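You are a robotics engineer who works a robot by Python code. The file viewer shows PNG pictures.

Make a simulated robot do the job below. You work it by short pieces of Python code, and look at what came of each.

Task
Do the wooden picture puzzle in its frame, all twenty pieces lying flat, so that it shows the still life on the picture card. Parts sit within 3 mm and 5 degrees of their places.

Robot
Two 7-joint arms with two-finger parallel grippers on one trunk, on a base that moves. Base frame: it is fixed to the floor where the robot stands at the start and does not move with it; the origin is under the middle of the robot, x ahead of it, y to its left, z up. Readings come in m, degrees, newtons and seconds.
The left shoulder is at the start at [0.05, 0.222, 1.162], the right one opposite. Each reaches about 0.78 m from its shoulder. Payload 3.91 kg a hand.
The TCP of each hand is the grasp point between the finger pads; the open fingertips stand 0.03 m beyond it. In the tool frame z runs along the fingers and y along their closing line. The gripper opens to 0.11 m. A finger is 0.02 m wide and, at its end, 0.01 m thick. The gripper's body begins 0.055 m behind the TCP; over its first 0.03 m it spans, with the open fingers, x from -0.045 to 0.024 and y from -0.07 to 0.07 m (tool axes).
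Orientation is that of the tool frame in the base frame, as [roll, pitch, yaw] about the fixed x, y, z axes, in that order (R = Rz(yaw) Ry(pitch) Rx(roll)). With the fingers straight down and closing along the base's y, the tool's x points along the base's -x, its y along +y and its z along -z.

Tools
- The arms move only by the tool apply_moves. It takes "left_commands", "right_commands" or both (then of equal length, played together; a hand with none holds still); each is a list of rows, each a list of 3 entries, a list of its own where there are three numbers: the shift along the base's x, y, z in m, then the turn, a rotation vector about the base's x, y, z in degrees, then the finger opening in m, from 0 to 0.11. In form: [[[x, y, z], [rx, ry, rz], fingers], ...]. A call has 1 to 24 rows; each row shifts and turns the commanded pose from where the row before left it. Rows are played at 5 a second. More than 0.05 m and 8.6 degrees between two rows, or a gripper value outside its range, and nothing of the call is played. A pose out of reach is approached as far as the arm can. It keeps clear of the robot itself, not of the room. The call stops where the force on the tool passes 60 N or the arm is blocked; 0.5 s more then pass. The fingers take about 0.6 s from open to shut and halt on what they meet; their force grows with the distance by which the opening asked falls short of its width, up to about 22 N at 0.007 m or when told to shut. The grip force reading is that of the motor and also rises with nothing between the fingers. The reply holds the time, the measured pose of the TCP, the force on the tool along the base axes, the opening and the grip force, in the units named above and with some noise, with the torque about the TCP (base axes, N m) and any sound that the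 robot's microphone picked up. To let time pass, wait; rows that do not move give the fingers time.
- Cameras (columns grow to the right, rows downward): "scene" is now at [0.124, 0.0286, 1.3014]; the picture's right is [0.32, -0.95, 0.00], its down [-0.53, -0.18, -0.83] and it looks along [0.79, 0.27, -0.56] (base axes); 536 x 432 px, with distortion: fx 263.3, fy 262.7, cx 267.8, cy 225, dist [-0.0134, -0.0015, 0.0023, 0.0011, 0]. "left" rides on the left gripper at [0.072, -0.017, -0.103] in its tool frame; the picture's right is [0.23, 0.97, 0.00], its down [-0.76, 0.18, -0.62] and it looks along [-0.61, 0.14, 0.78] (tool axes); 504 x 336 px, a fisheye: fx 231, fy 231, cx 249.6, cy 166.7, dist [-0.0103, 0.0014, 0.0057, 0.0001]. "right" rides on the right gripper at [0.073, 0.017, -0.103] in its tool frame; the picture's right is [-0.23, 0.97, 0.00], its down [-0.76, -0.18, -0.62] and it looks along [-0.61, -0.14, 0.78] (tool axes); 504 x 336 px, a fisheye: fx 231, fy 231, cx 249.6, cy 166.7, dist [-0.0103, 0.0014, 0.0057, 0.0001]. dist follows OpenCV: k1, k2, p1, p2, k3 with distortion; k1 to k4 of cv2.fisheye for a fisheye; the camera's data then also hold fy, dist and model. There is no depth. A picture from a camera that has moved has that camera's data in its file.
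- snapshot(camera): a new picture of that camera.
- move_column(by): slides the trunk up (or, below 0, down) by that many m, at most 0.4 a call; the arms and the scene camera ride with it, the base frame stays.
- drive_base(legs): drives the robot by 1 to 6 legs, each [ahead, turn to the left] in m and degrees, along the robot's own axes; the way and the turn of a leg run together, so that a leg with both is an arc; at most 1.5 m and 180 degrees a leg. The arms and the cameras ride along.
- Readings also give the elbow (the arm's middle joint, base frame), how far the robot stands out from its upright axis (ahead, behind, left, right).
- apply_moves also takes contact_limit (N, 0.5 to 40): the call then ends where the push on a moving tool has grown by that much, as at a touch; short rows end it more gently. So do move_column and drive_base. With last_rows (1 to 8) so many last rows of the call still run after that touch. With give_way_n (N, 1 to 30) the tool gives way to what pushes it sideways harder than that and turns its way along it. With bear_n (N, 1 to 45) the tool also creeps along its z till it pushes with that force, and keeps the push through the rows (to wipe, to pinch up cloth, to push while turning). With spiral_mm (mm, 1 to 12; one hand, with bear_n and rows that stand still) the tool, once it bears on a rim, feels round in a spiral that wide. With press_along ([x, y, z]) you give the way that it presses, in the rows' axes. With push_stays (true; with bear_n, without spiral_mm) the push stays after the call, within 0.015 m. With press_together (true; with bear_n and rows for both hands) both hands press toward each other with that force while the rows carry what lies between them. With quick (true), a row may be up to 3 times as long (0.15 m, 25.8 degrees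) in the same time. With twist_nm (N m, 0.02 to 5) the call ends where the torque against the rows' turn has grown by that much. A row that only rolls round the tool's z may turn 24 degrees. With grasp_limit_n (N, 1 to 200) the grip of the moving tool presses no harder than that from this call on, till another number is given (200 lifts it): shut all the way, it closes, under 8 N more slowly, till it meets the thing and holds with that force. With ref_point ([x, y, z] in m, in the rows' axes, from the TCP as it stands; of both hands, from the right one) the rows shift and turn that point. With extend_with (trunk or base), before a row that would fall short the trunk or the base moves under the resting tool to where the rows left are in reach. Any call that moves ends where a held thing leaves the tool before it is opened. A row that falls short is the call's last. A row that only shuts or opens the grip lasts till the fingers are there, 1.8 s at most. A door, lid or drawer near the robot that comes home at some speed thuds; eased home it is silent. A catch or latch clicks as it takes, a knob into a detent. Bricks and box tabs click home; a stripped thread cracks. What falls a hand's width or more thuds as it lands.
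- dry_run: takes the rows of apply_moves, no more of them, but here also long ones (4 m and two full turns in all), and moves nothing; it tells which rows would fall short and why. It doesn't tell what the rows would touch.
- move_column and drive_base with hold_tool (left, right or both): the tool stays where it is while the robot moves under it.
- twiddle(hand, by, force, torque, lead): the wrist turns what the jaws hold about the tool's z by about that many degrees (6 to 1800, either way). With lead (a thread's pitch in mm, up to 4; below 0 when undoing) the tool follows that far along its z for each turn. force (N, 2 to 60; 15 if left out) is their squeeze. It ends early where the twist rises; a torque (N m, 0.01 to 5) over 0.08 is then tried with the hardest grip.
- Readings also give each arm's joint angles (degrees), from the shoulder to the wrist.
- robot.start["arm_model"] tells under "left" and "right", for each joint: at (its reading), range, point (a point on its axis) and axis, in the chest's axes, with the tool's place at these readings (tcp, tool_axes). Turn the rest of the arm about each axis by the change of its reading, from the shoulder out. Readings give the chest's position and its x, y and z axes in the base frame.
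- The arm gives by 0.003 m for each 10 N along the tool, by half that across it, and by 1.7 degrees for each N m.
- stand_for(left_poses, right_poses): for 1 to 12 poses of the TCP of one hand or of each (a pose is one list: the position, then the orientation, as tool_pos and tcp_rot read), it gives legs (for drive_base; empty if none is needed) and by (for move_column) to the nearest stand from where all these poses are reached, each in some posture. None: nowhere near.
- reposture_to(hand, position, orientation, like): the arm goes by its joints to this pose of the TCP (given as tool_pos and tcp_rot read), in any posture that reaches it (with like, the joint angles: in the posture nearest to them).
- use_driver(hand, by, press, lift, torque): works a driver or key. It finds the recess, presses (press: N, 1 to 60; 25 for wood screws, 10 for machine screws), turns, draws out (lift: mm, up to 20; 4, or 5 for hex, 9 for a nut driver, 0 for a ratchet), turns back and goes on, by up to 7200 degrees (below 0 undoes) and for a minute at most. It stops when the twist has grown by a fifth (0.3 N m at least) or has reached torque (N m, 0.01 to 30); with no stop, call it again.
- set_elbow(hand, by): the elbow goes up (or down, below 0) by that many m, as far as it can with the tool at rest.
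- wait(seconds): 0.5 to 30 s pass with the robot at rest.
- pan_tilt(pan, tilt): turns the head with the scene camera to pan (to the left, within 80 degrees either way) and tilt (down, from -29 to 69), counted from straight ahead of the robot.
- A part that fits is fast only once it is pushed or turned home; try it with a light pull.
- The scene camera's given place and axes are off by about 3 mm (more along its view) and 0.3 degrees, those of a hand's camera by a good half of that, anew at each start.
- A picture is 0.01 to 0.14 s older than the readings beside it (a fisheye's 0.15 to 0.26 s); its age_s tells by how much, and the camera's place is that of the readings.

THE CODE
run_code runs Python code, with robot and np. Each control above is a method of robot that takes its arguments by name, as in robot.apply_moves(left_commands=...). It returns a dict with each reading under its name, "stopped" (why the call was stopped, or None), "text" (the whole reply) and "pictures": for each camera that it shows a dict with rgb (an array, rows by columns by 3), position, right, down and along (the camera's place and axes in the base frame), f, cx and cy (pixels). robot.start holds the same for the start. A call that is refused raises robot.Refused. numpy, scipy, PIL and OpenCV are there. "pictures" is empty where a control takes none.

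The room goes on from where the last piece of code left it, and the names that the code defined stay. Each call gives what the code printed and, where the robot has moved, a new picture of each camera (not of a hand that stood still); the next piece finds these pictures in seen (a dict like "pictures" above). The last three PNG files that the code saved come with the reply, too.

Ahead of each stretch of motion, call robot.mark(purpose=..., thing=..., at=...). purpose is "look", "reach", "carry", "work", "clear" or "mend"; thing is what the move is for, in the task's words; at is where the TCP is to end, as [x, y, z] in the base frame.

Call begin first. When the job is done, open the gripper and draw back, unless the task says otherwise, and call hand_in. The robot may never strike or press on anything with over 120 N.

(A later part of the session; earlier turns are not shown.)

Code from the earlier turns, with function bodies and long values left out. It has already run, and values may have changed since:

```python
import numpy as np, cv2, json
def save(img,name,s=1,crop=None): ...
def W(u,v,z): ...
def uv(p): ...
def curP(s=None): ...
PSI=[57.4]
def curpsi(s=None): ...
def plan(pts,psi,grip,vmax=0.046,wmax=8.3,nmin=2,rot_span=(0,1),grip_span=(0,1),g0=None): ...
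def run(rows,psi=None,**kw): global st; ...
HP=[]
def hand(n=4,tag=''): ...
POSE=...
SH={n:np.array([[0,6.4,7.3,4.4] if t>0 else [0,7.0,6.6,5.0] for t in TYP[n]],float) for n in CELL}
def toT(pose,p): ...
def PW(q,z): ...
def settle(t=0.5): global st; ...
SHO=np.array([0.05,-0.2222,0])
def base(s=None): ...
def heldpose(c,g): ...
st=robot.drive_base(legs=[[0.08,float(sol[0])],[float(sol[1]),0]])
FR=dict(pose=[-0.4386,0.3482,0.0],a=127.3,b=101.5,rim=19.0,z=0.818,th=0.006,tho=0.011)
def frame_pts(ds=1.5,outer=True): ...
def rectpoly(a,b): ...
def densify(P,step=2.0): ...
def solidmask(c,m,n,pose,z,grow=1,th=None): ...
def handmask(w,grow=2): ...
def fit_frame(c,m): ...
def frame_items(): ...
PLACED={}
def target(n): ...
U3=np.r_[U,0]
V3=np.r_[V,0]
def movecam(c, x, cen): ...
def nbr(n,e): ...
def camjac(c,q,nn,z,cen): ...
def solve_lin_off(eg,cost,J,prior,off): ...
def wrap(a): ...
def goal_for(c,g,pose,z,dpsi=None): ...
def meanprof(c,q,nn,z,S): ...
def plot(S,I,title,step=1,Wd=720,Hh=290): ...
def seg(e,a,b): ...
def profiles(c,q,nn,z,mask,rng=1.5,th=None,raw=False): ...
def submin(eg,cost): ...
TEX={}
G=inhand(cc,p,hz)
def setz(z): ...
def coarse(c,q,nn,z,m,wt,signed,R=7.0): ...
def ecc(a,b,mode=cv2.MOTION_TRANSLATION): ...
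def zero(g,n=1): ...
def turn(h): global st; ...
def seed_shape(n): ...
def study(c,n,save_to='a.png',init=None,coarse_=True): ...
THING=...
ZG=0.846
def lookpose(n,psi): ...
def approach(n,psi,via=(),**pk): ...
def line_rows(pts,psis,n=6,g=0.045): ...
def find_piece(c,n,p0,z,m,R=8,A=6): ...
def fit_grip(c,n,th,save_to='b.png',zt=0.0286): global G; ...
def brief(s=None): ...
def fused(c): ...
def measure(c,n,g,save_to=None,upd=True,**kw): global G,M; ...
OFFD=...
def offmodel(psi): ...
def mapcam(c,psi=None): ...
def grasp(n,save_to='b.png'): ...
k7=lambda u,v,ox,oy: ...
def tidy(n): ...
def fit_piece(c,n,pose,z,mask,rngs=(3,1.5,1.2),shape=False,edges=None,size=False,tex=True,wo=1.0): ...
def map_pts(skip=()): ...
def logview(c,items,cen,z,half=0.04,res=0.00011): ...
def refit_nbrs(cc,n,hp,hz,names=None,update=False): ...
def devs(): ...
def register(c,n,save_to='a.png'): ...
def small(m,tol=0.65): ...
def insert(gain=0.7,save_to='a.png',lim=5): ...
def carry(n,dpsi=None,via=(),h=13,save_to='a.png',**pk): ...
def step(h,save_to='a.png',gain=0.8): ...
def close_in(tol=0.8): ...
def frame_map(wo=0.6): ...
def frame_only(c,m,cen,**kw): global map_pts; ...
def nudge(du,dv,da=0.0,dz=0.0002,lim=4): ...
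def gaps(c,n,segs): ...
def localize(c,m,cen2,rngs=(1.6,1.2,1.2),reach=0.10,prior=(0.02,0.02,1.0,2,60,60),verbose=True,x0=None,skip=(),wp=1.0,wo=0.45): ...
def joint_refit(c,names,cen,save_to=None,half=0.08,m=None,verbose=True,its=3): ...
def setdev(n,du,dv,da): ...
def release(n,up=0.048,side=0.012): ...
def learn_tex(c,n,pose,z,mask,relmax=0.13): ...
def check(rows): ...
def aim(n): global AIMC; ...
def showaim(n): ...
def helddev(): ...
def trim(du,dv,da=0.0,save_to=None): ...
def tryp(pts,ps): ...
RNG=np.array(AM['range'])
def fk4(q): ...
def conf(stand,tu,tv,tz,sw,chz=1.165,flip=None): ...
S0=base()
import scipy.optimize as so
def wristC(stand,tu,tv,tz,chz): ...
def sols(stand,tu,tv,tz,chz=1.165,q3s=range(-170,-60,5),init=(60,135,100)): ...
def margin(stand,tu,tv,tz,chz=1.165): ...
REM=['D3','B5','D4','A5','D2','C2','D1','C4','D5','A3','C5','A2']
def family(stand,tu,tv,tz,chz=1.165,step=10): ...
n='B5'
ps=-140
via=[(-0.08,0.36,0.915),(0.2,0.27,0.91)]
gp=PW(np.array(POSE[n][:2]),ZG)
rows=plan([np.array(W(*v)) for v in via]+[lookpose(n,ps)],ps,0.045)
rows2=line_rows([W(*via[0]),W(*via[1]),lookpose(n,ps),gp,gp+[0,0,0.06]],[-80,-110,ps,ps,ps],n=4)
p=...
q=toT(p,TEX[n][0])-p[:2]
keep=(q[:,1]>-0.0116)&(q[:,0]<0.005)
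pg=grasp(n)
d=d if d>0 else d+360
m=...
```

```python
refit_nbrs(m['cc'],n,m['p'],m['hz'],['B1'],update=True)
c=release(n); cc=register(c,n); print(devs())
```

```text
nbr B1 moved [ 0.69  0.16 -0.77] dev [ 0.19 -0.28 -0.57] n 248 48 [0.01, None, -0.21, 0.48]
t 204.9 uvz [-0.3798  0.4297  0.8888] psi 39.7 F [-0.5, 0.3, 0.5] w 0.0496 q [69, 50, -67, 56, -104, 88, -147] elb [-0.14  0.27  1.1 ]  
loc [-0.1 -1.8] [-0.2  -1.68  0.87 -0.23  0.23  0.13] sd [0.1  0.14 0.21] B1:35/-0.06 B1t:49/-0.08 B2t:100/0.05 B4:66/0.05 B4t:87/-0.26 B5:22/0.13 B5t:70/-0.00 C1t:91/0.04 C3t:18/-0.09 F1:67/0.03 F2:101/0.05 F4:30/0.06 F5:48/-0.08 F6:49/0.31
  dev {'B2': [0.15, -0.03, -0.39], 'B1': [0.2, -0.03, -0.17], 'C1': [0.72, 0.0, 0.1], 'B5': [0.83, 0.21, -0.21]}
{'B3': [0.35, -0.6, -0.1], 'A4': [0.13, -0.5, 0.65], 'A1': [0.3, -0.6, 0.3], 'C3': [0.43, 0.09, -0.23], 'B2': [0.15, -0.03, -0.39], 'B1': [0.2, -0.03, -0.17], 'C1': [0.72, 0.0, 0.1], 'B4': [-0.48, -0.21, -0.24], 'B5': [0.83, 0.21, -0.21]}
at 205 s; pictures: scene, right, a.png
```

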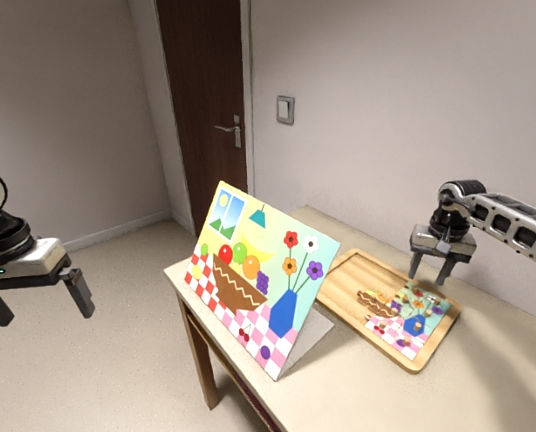

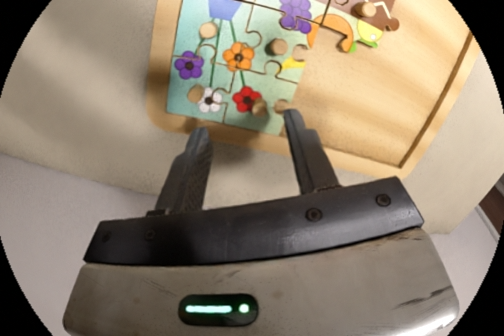

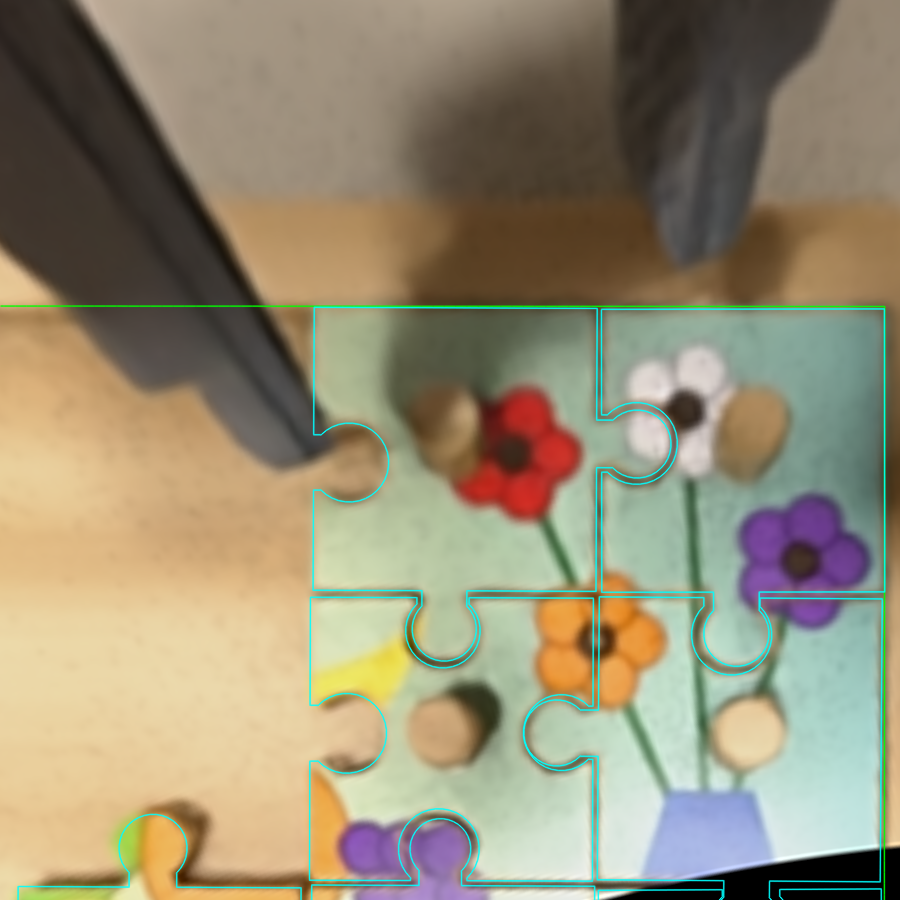

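```python
def usual(stand,tu,tv,tz,chz=1.165):
    """best margin in the usual elbow-out posture, and its swivel"""
    w,Rb,b=wristC(stand,tu,tv,tz,chz); d=w-SHO; D=np.linalg.norm(d)
    if D>0.572: return -99
    e=d/D; o=np.cross(e,[0,0,1]); o/=np.linalg.norm(o); up=np.cross(o,e); best=-99
    for sw in (0,20,35,50,65,80,95):
        nrm=-np.sin(np.radians(sw))*o+np.cos(np.radians(sw))*up; a=conf(stand,tu,tv,tz,sw,chz)
        if a is None: continue
        def f(x):
            ww,el,R=fk4(x); return np.r_[(ww-w)*100,((el-SHO)@nrm)*100]
        r_=so.least_squares(f,[a['q1'],a['q2'],a['q3'],a['q4']+7],max_nfev=25)
        if r_.cost>1e-3: continue
        x=r_.x; best=max(best,np.minimum(x-RNG[:4,0],RNG[:4,1]-x).min())
    return round(float(best))
def arc(s,d,t):
    h=np.radians(s[2]); tt=np.radians(t); L=d if abs(tt)<1e-6 else d*np.sin(tt/2)/(tt/2)
    w=np.array([np.cos(h+tt/2),np.sin(h+tt/2),0])*L
    return np.array([s[0]+w@U3,s[1]+w@V3,s[2]+t])
for d in (0,0.05,0.1,0.15,0.2,0.25,0.3):
    s=arc(S0,-d,0); print(d,np.round(s,3),{n:usual(s,*POSE[n][:2],0.88) for n in REM if n!='B5'})
for h in (80,90):
  for d in (0,0.1,0.2,0.3,0.4):
    s=arc([S0[0],S0[1],h],-d,0); print(h,d,np.round(s,3),{n:usual(s,*POSE[n][:2],0.88) for n in REM if n!='B5'})
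```

```text
0 [-0.171 -0.231 69.6  ] {'D3': -2, 'D4': -6, 'A5': -99, 'D2': 4, 'C2': 11, 'D1': -8, 'C4': 4, 'D5': -8, 'A3': 28, 'C5': 4, 'A2': 22}
0.05 [-0.129 -0.258 69.6  ] {'D3': 5, 'D4': -3, 'A5': -99, 'D2': -2, 'C2': 13, 'D1': -11, 'C4': 7, 'D5': -4, 'A3': 28, 'C5': 4, 'A2': 24}
0.1 [-0.087 -0.284 69.6  ] {'D3': 8, 'D4': 5, 'A5': -99, 'D2': -5, 'C2': 12, 'D1': -12, 'C4': 17, 'D5': 1, 'A3': 28, 'C5': 8, 'A2': 28}
0.15 [-0.045 -0.311 69.6  ] {'D3': 9, 'D4': 10, 'A5': 28, 'D2': -6, 'C2': 12, 'D1': -10, 'C4': 18, 'D5': 3, 'A3': 30, 'C5': 14, 'A2': 34}
0.2 [-0.003 -0.338 69.6  ] {'D3': 7, 'D4': 12, 'A5': 30, 'D2': -4, 'C2': 14, 'D1': -5, 'C4': 19, 'D5': 12, 'A3': 35, 'C5': 22, 'A2': 42}
0.25 [ 0.04  -0.365 69.6  ] {'D3': 6, 'D4': 14, 'A5': 44, 'D2': 0, 'C2': 19, 'D1': 2, 'C4': 17, 'D5': 15, 'A3': 42, 'C5': 23, 'A2': 50}
0.3 [ 0.082 -0.392 69.6  ] {'D3': 8, 'D4': 13, 'A5': 43, 'D2': 6, 'C2': 24, 'D1': -9, 'C4': 19, 'D5': 16, 'A3': 48, 'C5': 23, 'A2': 66}
80 0 [-0.171 -0.231 80.   ] {'D3': -16, 'D4': -14, 'A5': -99, 'D2': -9, 'C2': 5, 'D1': -5, 'C4': -7, 'D5': -15, 'A3': 11, 'C5': -99, 'A2': 22}
80 0.1 [-0.079 -0.268 80.   ] {'D3': -4, 'D4': -11, 'A5': -99, 'D2': -3, 'C2': 11, 'D1': -12, 'C4': -1, 'D5': -10, 'A3': 26, 'C5': -5, 'A2': 23}
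80 0.2 [ 0.014 -0.306 80.   ] {'D3': 4, 'D4': 3, 'A5': 18, 'D2': -10, 'C2': 7, 'D1': -12, 'C4': 12, 'D5': -7, 'A3': 25, 'C5': 4, 'A2': 26}
80 0.3 [ 0.107 -0.343 80.   ] {'D3': -2, 'D4': 8, 'A5': 30, 'D2': -5, 'C2': 12, 'D1': -1, 'C4': 15, 'D5': 8, 'A3': 30, 'C5': 16, 'A2': 39}
80 0.4 [ 0.199 -0.381 80.   ] {'D3': 1, 'D4': 4, 'A5': 34, 'D2': 8, 'C2': 23, 'D1': 16, 'C4': 16, 'D5': 12, 'A3': 44, 'C5': 17, 'A2': 48}
90 0 [-0.171 -0.231 90.   ] {'D3': -24, 'D4': -22, 'A5': -99, 'D2': -20, 'C2': -10, 'D1': -17, 'C4': -15, 'D5': -99, 'A3': 2, 'C5': -99, 'A2': 8}
90 0.1 [-0.074 -0.252 90.   ] {'D3': -18, 'D4': -22, 'A5': -99, 'D2': -10, 'C2': 4, 'D1': -10, 'C4': -11, 'D5': -20, 'A3': 10, 'C5': -14, 'A2': 20}
90 0.2 [ 0.024 -0.272 90.   ] {'D3': -7, 'D4': -14, 'A5': 5, 'D2': -12, 'C2': 4, 'D1': -17, 'C4': -4, 'D5': -19, 'A3': 21, 'C5': -8, 'A2': 21}
90 0.3 [ 0.122 -0.293 90.   ] {'D3': -7, 'D4': -2, 'A5': 11, 'D2': -15, 'C2': 1, 'D1': -11, 'C4': 8, 'D5': -11, 'A3': 22, 'C5': 0, 'A2': 23}
90 0.4 [ 0.22  -0.314 90.   ] {'D3': -11, 'D4': -6, 'A5': 25, 'D2': -5, 'C2': 8, 'D1': -13, 'C4': 10, 'D5': 2, 'A3': 25, 'C5': 10, 'A2': 36}
at 205 s; pictures: none, as the robot has not moved
```

```python
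def fwd(h): a=np.radians(h); w=np.array([np.cos(a),np.sin(a),0]); return np.array([w@U3,w@V3])
def inT(s,x,y): return np.array(s[:2])+x*fwd(s[2])+y*fwd(s[2]+90)
def shoulder(s): return inT(s,0.05,-0.222)
CLIM=inT(S0,0.28,-0.28)[1]
def baseok(s,mg=0.0): return inT(s,0.28,-0.28)[1]<=CLIM-mg+1e-6 and s[1]<=-0.226 and inT(s,0.44,0.288)[1]<-0.18
def pickstands(n,s0=None,need=12):
    s0=base() if s0 is None else s0; out=[]
    for t in range(0,-61,-5):
        for d in np.arange(0.0,0.45,0.025):
            s=arc(s0,-d,t)
            if not all(baseok(arc(s0,-d*f,t*f)) for f in (0.15,0.3,0.5,0.75,1)): continue
            mg=min(usual(s,*POSE[n][:2],0.885),usual(s,*POSE[n][:2],0.846))
            if mg>=need: out.append((round(d/0.2+abs(t)/35,2),round(-d,3),t,mg,np.round(s,3).tolist())); break
    return sorted(out)
for n in ('D3','D4','D2','D1','D5'):
    print(n); [print('  ',x) for x in pickstands(n)[:4]]
```

```text
D3
   (np.float64(1.57), np.float64(-0.2), -20, 12, [-0.025, -0.365, 49.6])
   (np.float64(1.66), np.float64(-0.275), -10, 12, [0.047, -0.398, 59.6])
   (np.float64(1.68), np.float64(-0.25), -15, 13, [0.02, -0.391, 54.6])
   (np.float64(1.77), np.float64(-0.325), -5, 12, [0.095, -0.417, 64.6])
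D4
   (np.float64(0.66), np.float64(-0.075), -10, 12, [-0.112, -0.276, 59.6])
   (np.float64(0.89), np.float64(-0.15), -5, 12, [-0.049, -0.317, 64.6])
   (np.float64(1.05), np.float64(-0.125), -15, 14, [-0.076, -0.311, 54.6])
   (np.float64(1.12), np.float64(-0.225), 0, 12, [0.018, -0.351, 69.6])
D2
   (np.float64(1.75), np.float64(-0.35), 0, 14, [0.124, -0.419, 69.6])
   (np.float64(1.82), np.float64(-0.25), -20, 15, [0.012, -0.399, 49.6])
   (np.float64(1.91), np.float64(-0.325), -10, 19, [0.086, -0.428, 59.6])
   (np.float64(1.93), np.float64(-0.3), -15, 19, [0.058, -0.423, 54.6])
D1
   (np.float64(1.62), np.float64(-0.325), 0, 15, [0.103, -0.405, 69.6])
   (np.float64(1.64), np.float64(-0.3), -5, 15, [0.074, -0.403, 64.6])
   (np.float64(1.66), np.float64(-0.275), -10, 15, [0.047, -0.398, 59.6])
   (np.float64(1.68), np.float64(-0.25), -15, 14, [0.02, -0.391, 54.6])
D5
   (np.float64(0.91), np.float64(-0.125), -10, 14, [-0.072, -0.307, 59.6])
   (np.float64(1.02), np.float64(-0.175), -5, 14, [-0.028, -0.331, 64.6])
   (np.float64(1.05), np.float64(-0.125), -15, 19, [-0.076, -0.311, 54.6])
   (np.float64(1.12), np.float64(-0.225), 0, 13, [0.018, -0.351, 69.6])
at 205 s; pictures: none, as the robot has not moved
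```

```python
def ride(s0,s1,p):
    """table point p riding with the base from stand s0 to s1"""
    q=np.array(p[:2])-s0[:2]; x=q@fwd(s0[2]); y=q@fwd(s0[2]+90); return inT(s1,x,y)
def sweep(d,t,s0=None,pts=None):
    s0=base() if s0 is None else s0
    pts=pts or dict(hand=uv(curP()),elb=uv(st['right_elbow']),left=uv(st['left_tool_pos']))
    for f in (0.25,0.5,0.75,1):
        s=arc(s0,d*f,t*f); print('  ',np.round(s,3),baseok(s),{k:np.round(ride(s0,s,p),2).tolist() for k,p in pts.items()})
def drive(d,t):
    global st
    s0=base(); want=arc(s0,d,t); rel=curpsi()-s0[2]
    st=robot.drive_base(legs=[[float(d),float(t)]]); PSI[0]=rel+st['robot x, y, heading'][2]; brief(); print('   base',np.round(base(),4),'wanted',np.round(want,4),st['stopped'])
def back_for(n,d,t):
    s0=base(); e=ride(s0,arc(s0,d,t),uv(curP()))
    robot.mark(purpose="reach",thing=THING[n],at=W(POSE[n][0],POSE[n][1],ZG)); drive(d,t)
n='D3'
sweep(-0.2,-20)
back_for(n,-0.2,-20)
for ps in (-54,-70):
    rows=plan([np.array(W(0.15,0.25,0.905)),lookpose(n,ps)],ps,0.045); print(ps,len(rows),check(rows))
```

```text
[-0.13  -0.259 64.6  ] True {'hand': [-0.28, 0.42], 'elb': [-0.06, 0.24], 'left': [-0.66, -0.22]}
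   [-0.092 -0.291 59.6  ] True {'hand': [-0.18, 0.4], 'elb': [0.02, 0.2], 'left': [-0.61, -0.21]}
   [-0.057 -0.327 54.6  ] True {'hand': [-0.09, 0.37], 'elb': [0.1, 0.15], 'left': [-0.57, -0.2]}
   [-0.025 -0.365 49.6  ] True {'hand': [0.01, 0.33], 'elb': [0.17, 0.1], 'left': [-0.52, -0.19]}
t 207.3 uvz [0.0087 0.3285 0.89  ] psi 19.1 F [0.3, 1.2, 0.0] w 0.0496 q [69, 50, -68, 55, -104, 88, -147] elb [0.18 0.1  1.1 ]  
   base [-0.0289 -0.3668 48.9   ] wanted [-0.0246 -0.365  49.6   ] None
-54 11 every row is in reach
-70 13 every row is in reach
at 207 s; pictures: scene, right, left
```

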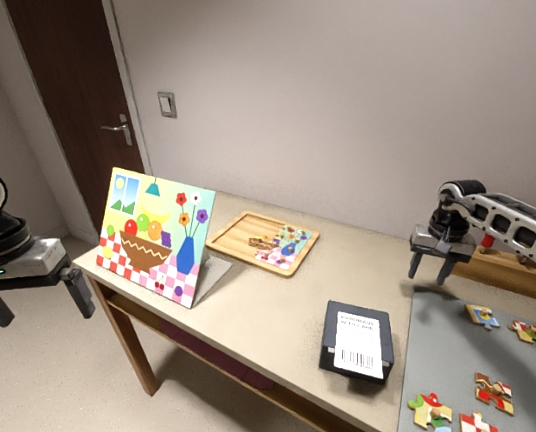

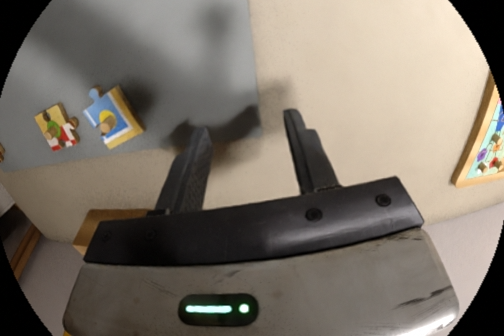

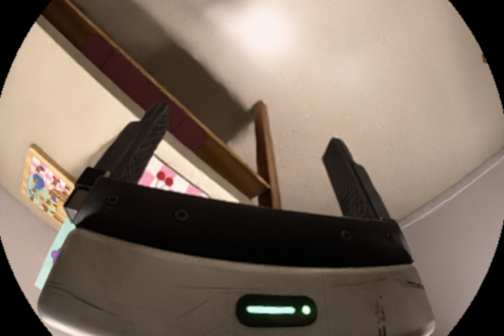

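```python
c=approach(n,-56); p,z=study(c,n,'b.png')
```

```text
t 210.5 uvz [0.2444 0.0563 0.8821] psi -55.8 F [0.4, -0.1, 0.0] w 0.0454 q [44, 121, -84, 128, -93, 50, -65] elb [ 0.39 -0.11  1.26]  
  study D3 [  0.2297   0.0468 -93.246 ] z 0.8174 n 308 mad 0.15 [-0.01, 0.02, 0.13, 0.0] tex 68 {0: [0.9, 6.2, 7.3], 1: [1.8, 5.7, 7.3], 2: [0.2, 6.5, 5.7], 3: [-1.3, 7.0, 6.7]}
     mate 0 B1 [1.  7.1 6.5]
at 211 s; pictures: scene, right, b.png
```

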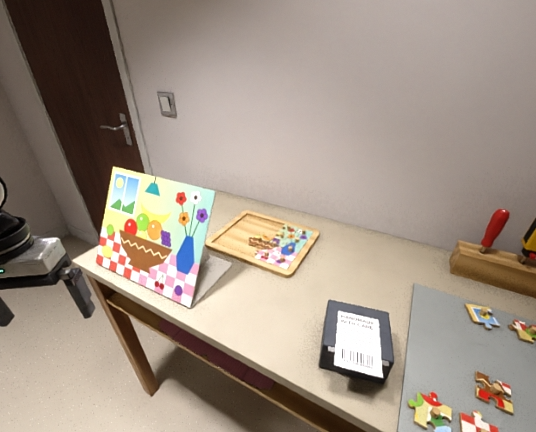

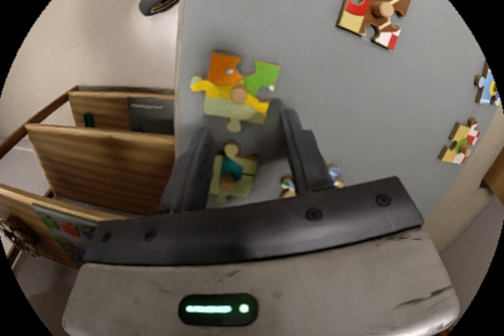

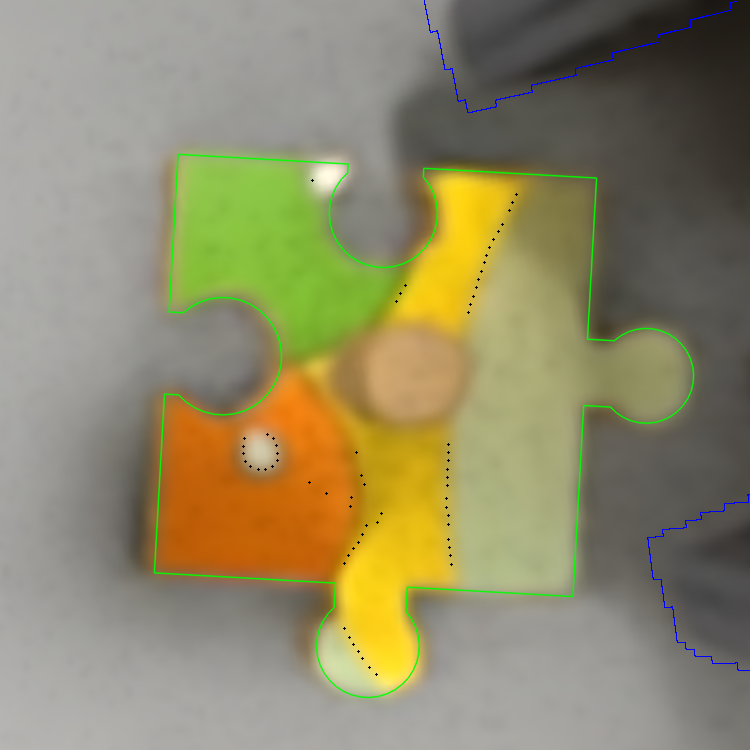

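```python
pg=grasp(n)
def framestands(n,s0=None,reach=0.50,hmin=76):
    s0=base() if s0 is None else s0; t_=np.array(target(n)[:2]); out=[]
    for t in np.arange(0,61,2.0):
        for d in np.arange(0.0,0.6,0.005):
            s=arc(s0,d,t)
            if s[2]<hmin or s[2]>100: break
            if not all(baseok(arc(s0,d*f,t*f),0.012) for f in (0.5,0.75,0.9,1)): break
            D=np.linalg.norm(shoulder(s)-t_)
            if D<=reach: out.append((round(float(d/0.2+t/35),2),round(float(d),3),float(t),round(float(D),3),np.round(s,3).tolist(),np.round(shoulder(s),3).tolist())); break
    return sorted(out)
[print(x) for x in framestands(n)[:6]]
```

```text
t 213.7 uvz [0.2321 0.0482 0.8462] psi -55.8 F [-0.5, -0.3, 0.2] w 0.0305 q [44, 115, -90, 128, -103, 46, -57] elb [ 0.39 -0.08  1.24] stopped in row 8 (right hand): the force on the tool changed by as much as  
  grasp touched True dz 0.8
t 215.7 uvz [0.2323 0.0481 0.8464] psi -55.8 F [0.9, 0.3, -0.1] w 0.0107 q [44, 115, -90, 128, -103, 46, -57] elb [ 0.39 -0.08  1.24]  
  G [ 3.46 -2.03 29.2 ] theta -92.82 half 25.23 n 188 28 mad 0.14 [-0.05, None, 0.03, 0.08]
(1.8, 0.2, 28.0, 0.5, [-0.182, -0.242, 76.8], [-0.132, -0.02])
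(1.83, 0.195, 30.0, 0.5, [-0.18, -0.248, 78.8], [-0.138, -0.024])
(1.86, 0.19, 32.0, 0.5, [-0.178, -0.254, 80.8], [-0.144, -0.029])
(1.92, 0.19, 34.0, 0.496, [-0.179, -0.257, 82.8], [-0.153, -0.03])
(1.95, 0.185, 36.0, 0.497, [-0.177, -0.262, 84.8], [-0.159, -0.035])
(1.99, 0.18, 38.0, 0.498, [-0.175, -0.268, 86.8], [-0.164, -0.04])
at 216 s; pictures: scene, right, b.png
```

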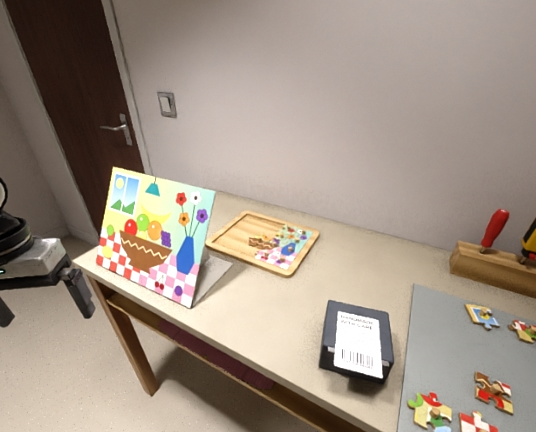

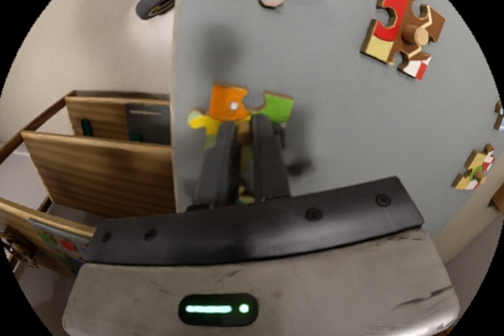

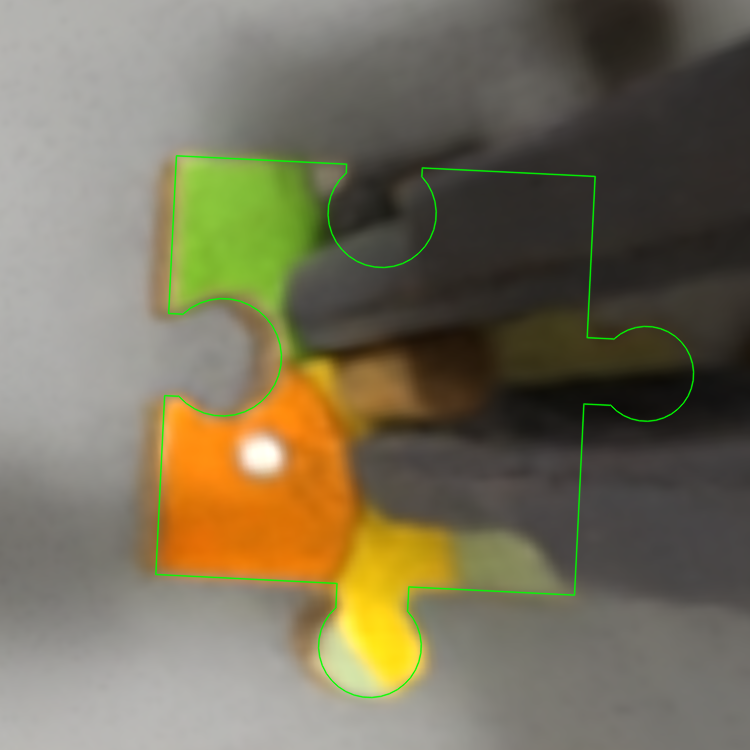

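```python
def carry2(n,d,t,dpsi=None,h=13,via=(),save_to='a.png',zc=0.905):
    global GOAL
    tg=aim(n); _,psi=goal_for(HP[-1],G,tg,FR['z'],dpsi); c=mapcam(HP[-1],psi); goal,psi=goal_for(c,G,tg,FR['z']+h*1e-3,dpsi); GOAL=(goal,psi)
    s0=base(); s1=arc(s0,d,t); q=ride(s1,s0,uv(goal)); p0=curP()
    rows=plan([p0+[0,0,0.06]]+[np.array(W(*v)) for v in via]+[np.array(W(q[0],q[1],zc))],psi-t,0.0,g0=0.0,rot_span=(0.06,1))
    tx=check(rows); print('  to',np.round(q,3),'psi',round(psi,1),len(rows),tx)
    if tx!='every row is in reach': raise RuntimeError('not in reach')
    robot.mark(purpose="carry",thing=THING[n],at=[float(x) for x in goal-[0,0,h*1e-3]])
    run(rows); sweep(d,t); drive(d,t)
def hover(n,save_to='a.png'):
    goal,psi=GOAL; tail=[0.006,0.004,0.002,0.001]; p0=curP()
    rows=plan([np.r_[goal[:2],(p0[2]+goal[2]+sum(tail))/2],goal+[0,0,sum(tail)]],psi,0.0,g0=0.0,vmax=0.02,rot_span=(0,0.8))+[[[0,0,-x],[0,0,0],0.0] for x in tail]
    tx=check(rows)
    if tx!='every row is in reach': print('DRY:',tx); raise RuntimeError('not in reach')
    run(rows); settle(); r_=1e3*(curP()-goal); print('  reading-goal',np.round([r_@U3,r_@V3,r_[2]],1))
    c=hand(8,n+' hover'); m=measure(c,n,G,save_to); OFFD.append((psi,m['x'][:3])); return m
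carry2(n,0.198,30)
c=hand(8,n+' high'); m=measure(c,n,G,'a.png',upd=False); print(uv(GOAL[0]),GOAL)
```

```text
to [0.058 0.303] psi 37.0 10 every row is in reach
t 218.1 uvz [0.0586 0.3019 0.9041] psi 7.0 F [0.4, -0.9, 0.2] w 0.0106 q [62, 62, -60, 70, -104, 90, -133] elb [0.24 0.07 1.1 ]  
   [-0.061 -0.33  56.3  ] True {'hand': [-0.06, 0.35], 'elb': [0.15, 0.14], 'left': [-0.57, -0.21]}
   [-0.097 -0.297 63.8  ] True {'hand': [-0.19, 0.37], 'elb': [0.05, 0.2], 'left': [-0.62, -0.25]}
   [-0.138 -0.269 71.3  ] True {'hand': [-0.31, 0.38], 'elb': [-0.06, 0.24], 'left': [-0.66, -0.29]}
   [-0.182 -0.246 78.8  ] True {'hand': [-0.44, 0.38], 'elb': [-0.17, 0.27], 'left': [-0.7, -0.33]}
t 220.1 uvz [-0.4404  0.3762  0.9042] psi 36.8 F [-0.5, -0.8, -0.1] w 0.0106 q [62, 62, -60, 71, -104, 90, -132] elb [-0.17  0.27  1.1 ]  
   base [-0.1804 -0.243  79.2   ] wanted [-0.1822 -0.246  78.8   ] None
loc [-0.9 -0.7] [-1.02 -0.62  0.46 -0.13  0.18  0.05] sd [0.04 0.04 0.07] A1t:85/-0.22 B1:15/0.26 B1t:46/-0.10 B2t:93/0.09 B4:101/0.08 B4t:114/-0.05 B5t:67/-0.07 C1t:90/-0.03 C3t:122/0.02 F1:43/0.04 F2:133/0.08 F4:49/-0.48 F5:40/-0.20 F6:67/0.18
  shift [ 0.55 -0.25  4.6 ] half 25.03 n 190 29 | ERR [ 1.76 -0.77  4.55] height 59.20
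[-0.4425  0.3774] (array([0.7489, 0.8457, 0.8581]), np.float64(36.95539253738948))
at 220 s; pictures: scene, right, left, a.png
```

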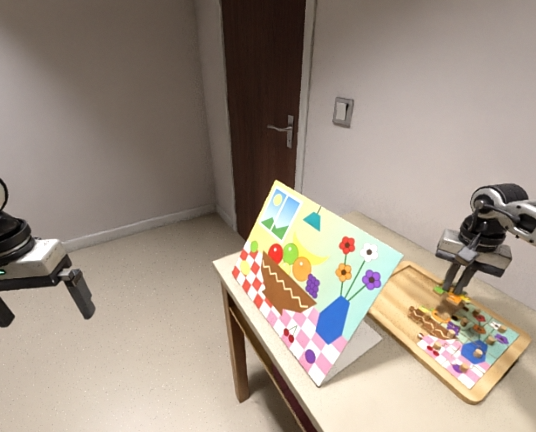

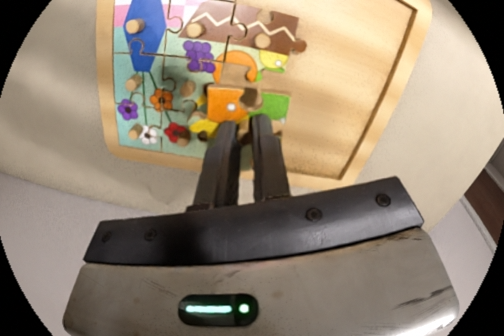

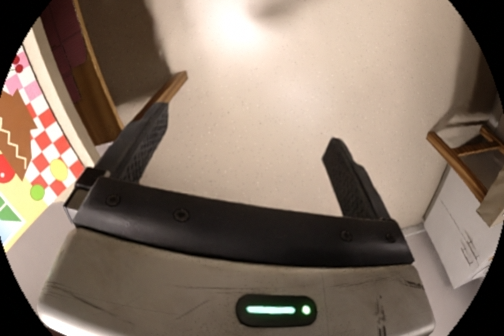

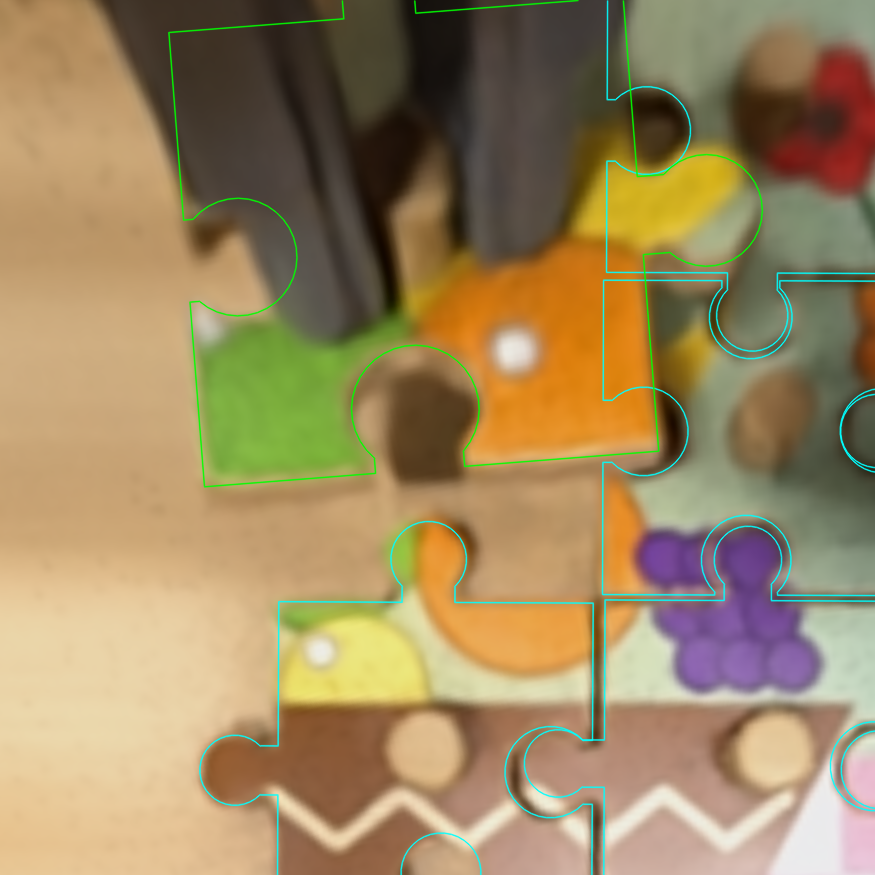

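```python
def hover(n,h=9.5,save_to='a.png'):
    goal,psi=goal_for(M['cc'],G,aim(n),FR['z']+h*1e-3); tail=[0.006,0.004,0.002,0.001]; p0=curP()
    rows=plan([np.r_[goal[:2],(p0[2]+goal[2]+sum(tail))/2],goal+[0,0,sum(tail)]],psi,0.0,g0=0.0,vmax=0.02,rot_span=(0,0.8))+[[[0,0,-x],[0,0,0],0.0] for x in tail]
    tx=check(rows)
    if tx!='every row is in reach': print('DRY:',tx); raise RuntimeError('not in reach')
    run(rows); settle(); r_=1e3*(curP()-goal); print('  reading-goal',np.round([r_@U3,r_@V3,r_[2]],1))
    c=hand(8,n+' hover'); m=measure(c,n,G,save_to); OFFD.append((psi,m['x'][:3])); return m
m=measure(c,n,G,None); m=measure(c,n,G,None)
refit_nbrs(m['cc'],n,m['p'],m['hz'],['B1','B4','C3','B2','C1','B5']); showaim(n)
m=hover(n); refit_nbrs(m['cc'],n,m['p'],m['hz'],['B1','B4']); print(helddev())
```

```text
loc [-0.9 -0.7] [-1.02 -0.62  0.46 -0.13  0.18  0.05] sd [0.04 0.04 0.07] A1t:85/-0.22 B1:15/0.26 B1t:46/-0.10 B2t:93/0.09 B4:101/0.08 B4t:114/-0.05 B5t:67/-0.07 C1t:90/-0.03 C3t:122/0.02 F1:43/0.04 F2:133/0.08 F4:49/-0.48 F5:40/-0.20 F6:67/0.18
  shift [ 0.55 -0.25  4.6 ] half 25.03 n 190 29 | ERR [ 1.76 -0.77  4.55] height 59.20
loc [-0.9 -0.7] [-1.02 -0.62  0.46 -0.12  0.18  0.05] sd [0.04 0.04 0.07] A1t:85/-0.22 B1:17/0.09 B1t:45/-0.10 B2t:93/0.09 B4:101/0.09 B4t:114/-0.05 B5t:67/-0.07 C1t:90/-0.03 C3t:122/0.02 F1:43/0.04 F2:133/0.08 F4:49/-0.48 F5:40/-0.20 F6:67/0.17
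  shift [-0.17 -0.17  1.1 ] half 25.03 n 191 28 | ERR [ 1.59 -0.94  5.65] height 59.20
     nbr B1 moved [-0.08  0.17 -0.25] dev [ 0.12  0.14 -0.43] n 261 44 [0.12, -0.22, 0.06, 0.04]
     nbr B4 moved [-0.08 -0.05 -0.01] dev [-0.56 -0.26 -0.26] n 419 119 [-0.03, 0.35, 0.05, -0.07]
     nbr C3 moved [-0.21 -0.11 -0.34] dev [ 0.22 -0.02 -0.57] n 344 125 [-0.19, -0.34, 0.28, None]
     nbr B2 moved [0.09 0.07 0.24] dev [ 0.24  0.04 -0.15] n 375 99 [-0.12, 0.31, -0.29, 0.12]
     nbr C1 moved [ 0.19  0.03 -0.44] dev [ 0.91  0.03 -0.34] n 358 94 [-0.15, -0.11, -0.25, -1.01]
     nbr B5 moved [-0.01 -0.14  0.59] dev [0.82 0.07 0.38] n 253 66 [-0.03, -0.22, None, -0.58]
aim [-0.06 -0.06 -0.04] clearance 0.65
t 221.8 uvz [-0.4423  0.3785  0.8552] psi 31.3 F [0.0, 0.1, 0.7] w 0.0106 q [57, 59, -61, 66, -105, 84, -128] elb [-0.18  0.27  1.08]  
  reading-goal [-0.6  0.9  0.7]
loc [-0.2 -1. ] [-0.15 -1.04  0.33 -0.15  0.17  0.09] sd [0.05 0.04 0.06] A1t:99/-0.18 B1t:39/-0.05 B2t:96/0.05 B4:55/-0.01 B4t:115/-0.03 B5t:60/-0.07 C1t:94/0.01 C3t:127/0.02 F2:99/0.04 F4:51/-0.49 F5:20/-0.44 F6:45/0.12
  shift [-0.03  0.06  0.06] half 24.98 n 191 27 | ERR [ 0.44 -0.24 -0.1 ] height 10.13
     nbr B1 moved [ 0.02  0.22 -0.06] dev [ 0.21  0.2  -0.23] n 249 38 [0.12, -0.06, None, -0.05]
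     nbr B4 moved [-0.1  -0.04 -0.07] dev [-0.58 -0.26 -0.32] n 334 121 [-0.07, None, -0.07, -0.07]
[ 0.38 -0.3  -0.14]
at 222 s; pictures: scene, right, a.png
```

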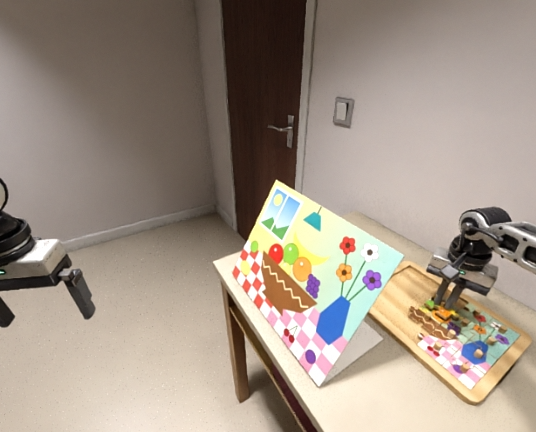

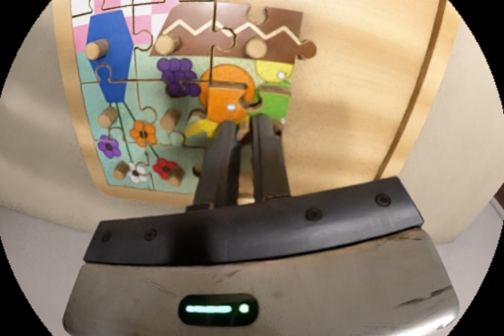

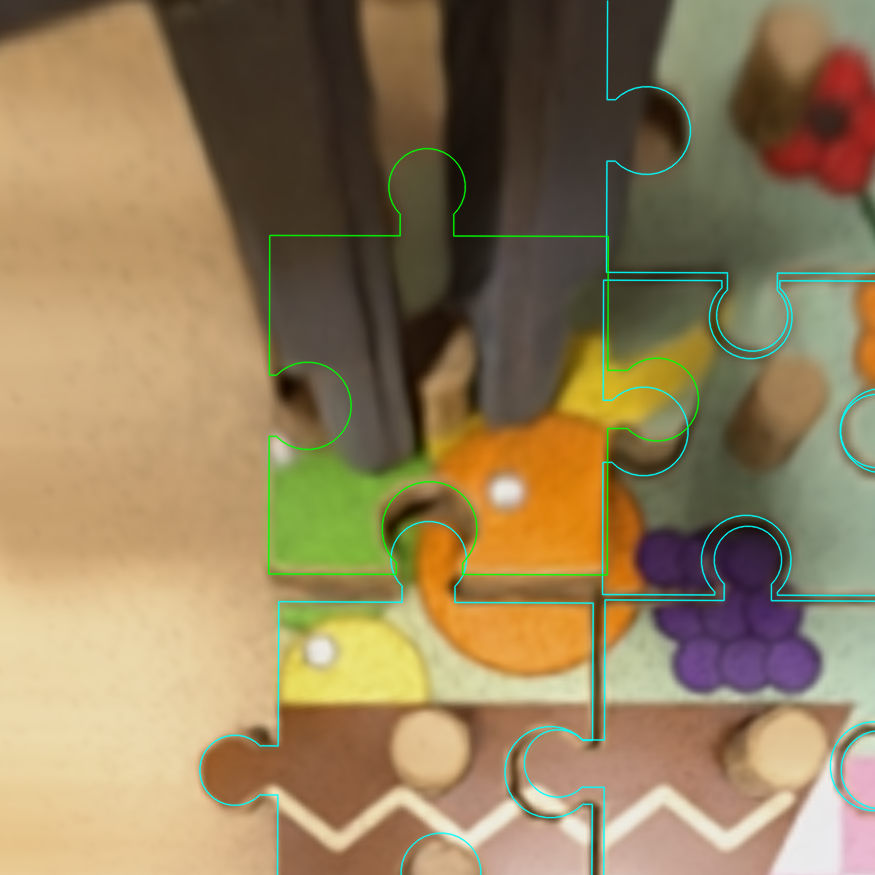

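```python
m=insert(0.7); print(helddev()); refit_nbrs(m['cc'],n,m['p'],m['hz'],['B1','B4'])
```

```text
t 224.1 uvz [-0.4415  0.3786  0.8512] psi 31.3 F [0.3, -0.2, -0.1] w 0.0106 q [57, 59, -61, 66, -105, 83, -129] elb [-0.18  0.26  1.08] stopped in row 6 (right hand): the force on the tool changed by as much as  
  sank 4.0 of 10.1
loc [-0.2 -1.3] [-0.36 -1.35 -0.04  0.21  0.25 -0.14] sd [0.06 0.06 0.06] A1t:104/-0.02 B1t:47/-0.02 B2t:96/0.02 B4:55/-0.31 B4t:115/0.15 B5t:63/-0.28 C1t:92/-0.06 C3t:124/0.28 F2:94/-0.10 F4:50/-0.08 F5:16/0.05 F6:43/0.27
  shift [-0.14 -0.33  0.61] half 25.03 n 192 28 | ERR [ 0.68 -0.3   0.47] height 6.09
  F [-0.1, 0.0, -0.2] blocked True
[ 0.62 -0.36  0.43]
     nbr B1 moved [ 0.07  0.05 -0.14] dev [ 0.26  0.03 -0.31] n 251 42 [-0.14, 0.12, None, 0.07]
     nbr B4 moved [ 0.3   0.04 -1.33] dev [-0.18 -0.17 -1.57] n 330 119 [-0.06, None, -0.04, -0.01]
at 225 s; pictures: scene, right, a.png
```

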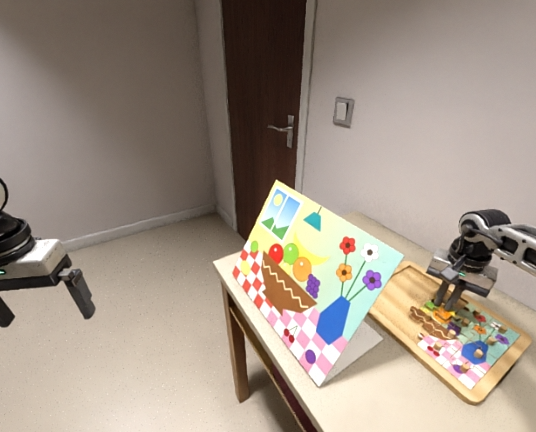

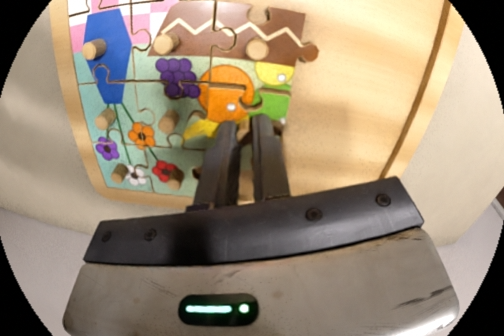

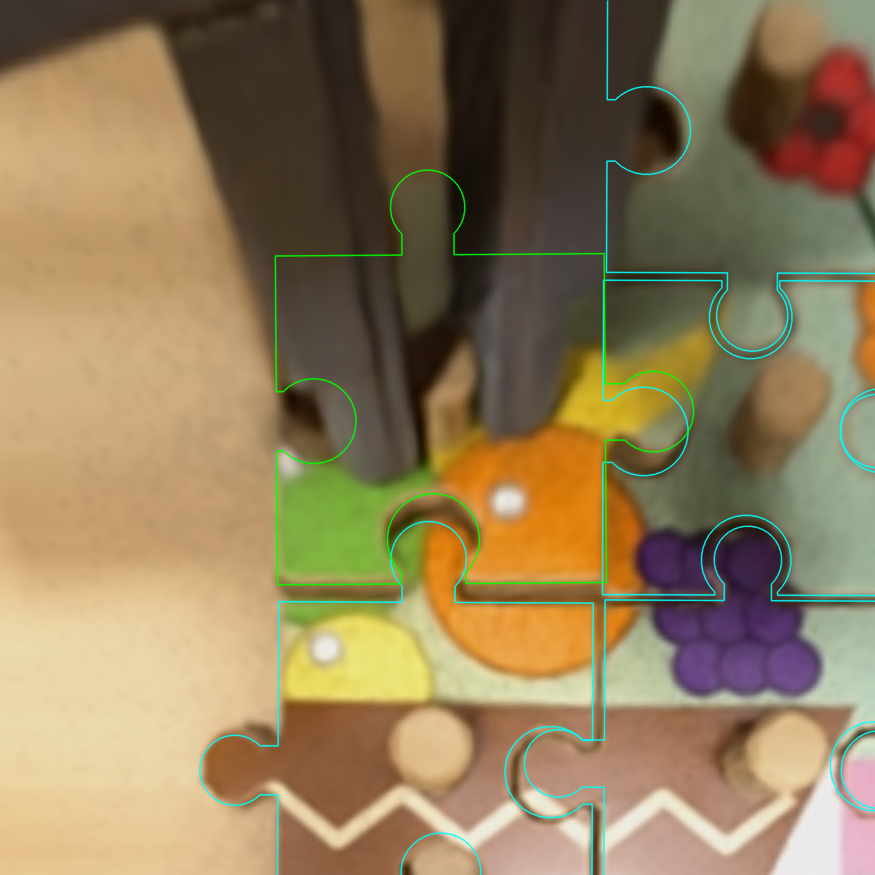

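```python
refit_nbrs(m['cc'],n,m['p'],m['hz'],['B4'],update=True)
m=measure(HP[-1],n,G,None); refit_nbrs(m['cc'],n,m['p'],m['hz'],['B4','B1'],update=True); m=measure(HP[-1],n,G,None); showaim(n); print(helddev())
print(np.round(SH['D3'][3],2),np.round(SH['B4'][1],2),np.round(SH['D3'][0],2),np.round(SH['B1'][2],2))
save(logview(m['cc'],[(a,b,FR['z'],(0,255,255)) for a,b in PLACED.items()]+[(n,m['p'],m['hz'])],np.array(target(n)[:2])+[0.01,-0.015],FR['z']),'b.png')
```

```text
nbr B4 moved [ 0.3   0.04 -1.33] dev [-0.18 -0.17 -1.57] n 330 119 [-0.06, None, -0.04, -0.01]
loc [-0.2 -1.1] [-0.32 -1.22 -0.06  0.16  0.25 -0.13] sd [0.05 0.05 0.06] A1t:104/-0.05 B1t:47/0.00 B2t:96/0.03 B4:55/-0.08 B4t:117/0.01 B5t:63/-0.23 C1t:92/-0.03 C3t:124/0.22 F2:94/-0.10 F4:50/-0.12 F5:16/0.04 F6:44/0.26
  shift [-0.07 -0.17  0.29] half 25.03 n 192 28 | ERR [ 0.29 -0.35  0.53] height 6.06
     nbr B4 moved [ 0.01  0.12 -0.04] dev [-0.17 -0.06 -1.61] n 330 119 [-0.05, None, -0.04, -0.03]
     nbr B1 moved [ 0.08  0.12 -0.16] dev [ 0.28  0.09 -0.33] n 251 42 [-0.13, 0.1, None, 0.07]
loc [-0.2 -1.1] [-0.27 -1.1  -0.11  0.12  0.22 -0.11] sd [0.05 0.04 0.05] A1t:104/-0.05 B1t:46/-0.02 B2t:96/0.05 B4:55/-0.08 B4t:117/0.01 B5t:63/-0.21 C1t:92/-0.02 C3t:125/0.19 F2:93/-0.09 F4:50/-0.16 F5:16/-0.01 F6:44/0.24
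  shift [-0.03 -0.08  0.14] half 25.02 n 192 28 | ERR [ 0.28 -0.4   0.56] height 6.02
aim [ 0.39  0.16 -0.01] clearance 0.52
[ 0.67 -0.23  0.55]
[-1.27  7.05  6.73  4.93] [1.2  6.05 6.9  4.23] [0.94 6.16 7.33 4.31] [-0.98  7.1   6.52  4.97]
at 225 s; pictures: b.png
```

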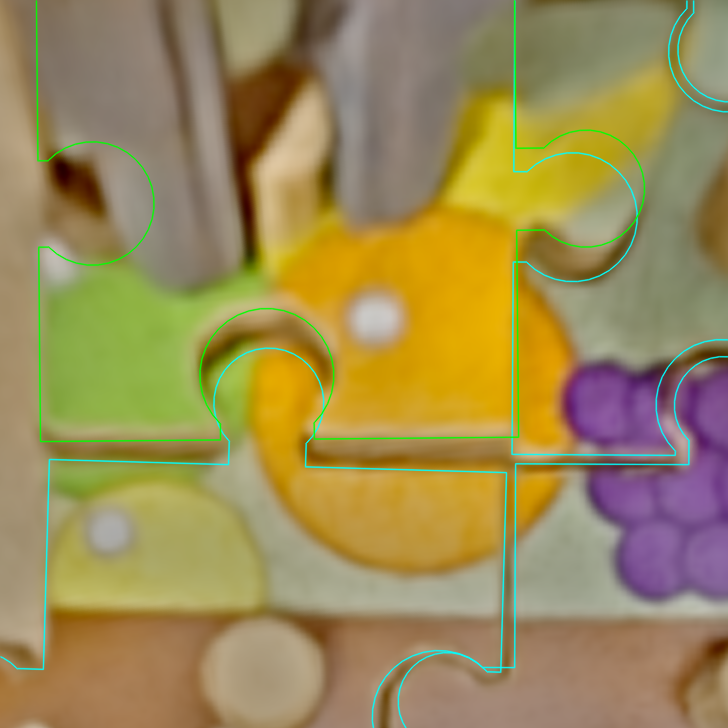

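```python
M['blocked']=True
m=insert(0.85); print(helddev()); refit_nbrs(m['cc'],n,m['p'],m['hz'],['B1','B4'])
```

```text
t 226.5 uvz [-0.4434  0.3787  0.8443] psi 30.5 F [-0.7, -1.6, 4.0] w 0.0106 q [56, 58, -61, 65, -105, 82, -128] elb [-0.18  0.26  1.08]  
  sank 7.2 of 6.0
loc [ 1.1 -0.8] [ 0.86 -1.1   0.67  0.19  0.19 -0.03] sd [0.05 0.05 0.05] A1t:102/-0.06 B1t:44/-0.03 B2t:97/0.04 B4:53/-0.09 B4t:112/-0.02 B5t:59/-0.20 C1t:96/-0.07 C3t:126/0.21 F2:87/0.01 F4:48/-0.25 F5:10/-0.30 F6:41/0.19
  shift [ 0.18  0.51 -0.28] half 24.96 n 190 27 | ERR [-0.03 -0.02 -0.23] height -0.02
  F [-0.9, -1.2, 3.3] blocked False
[ 0.35  0.14 -0.24]
     nbr B1 moved [0. 0. 0.] dev [ 0.28  0.09 -0.33] n 256 46 [-0.02, 0.08, None, 0.16]
     nbr B4 moved [-0.01  0.13  0.06] dev [-0.18  0.08 -1.55] n 320 111 [-0.11, None, -0.04, -0.06]
at 227 s; pictures: scene, right, a.png
```

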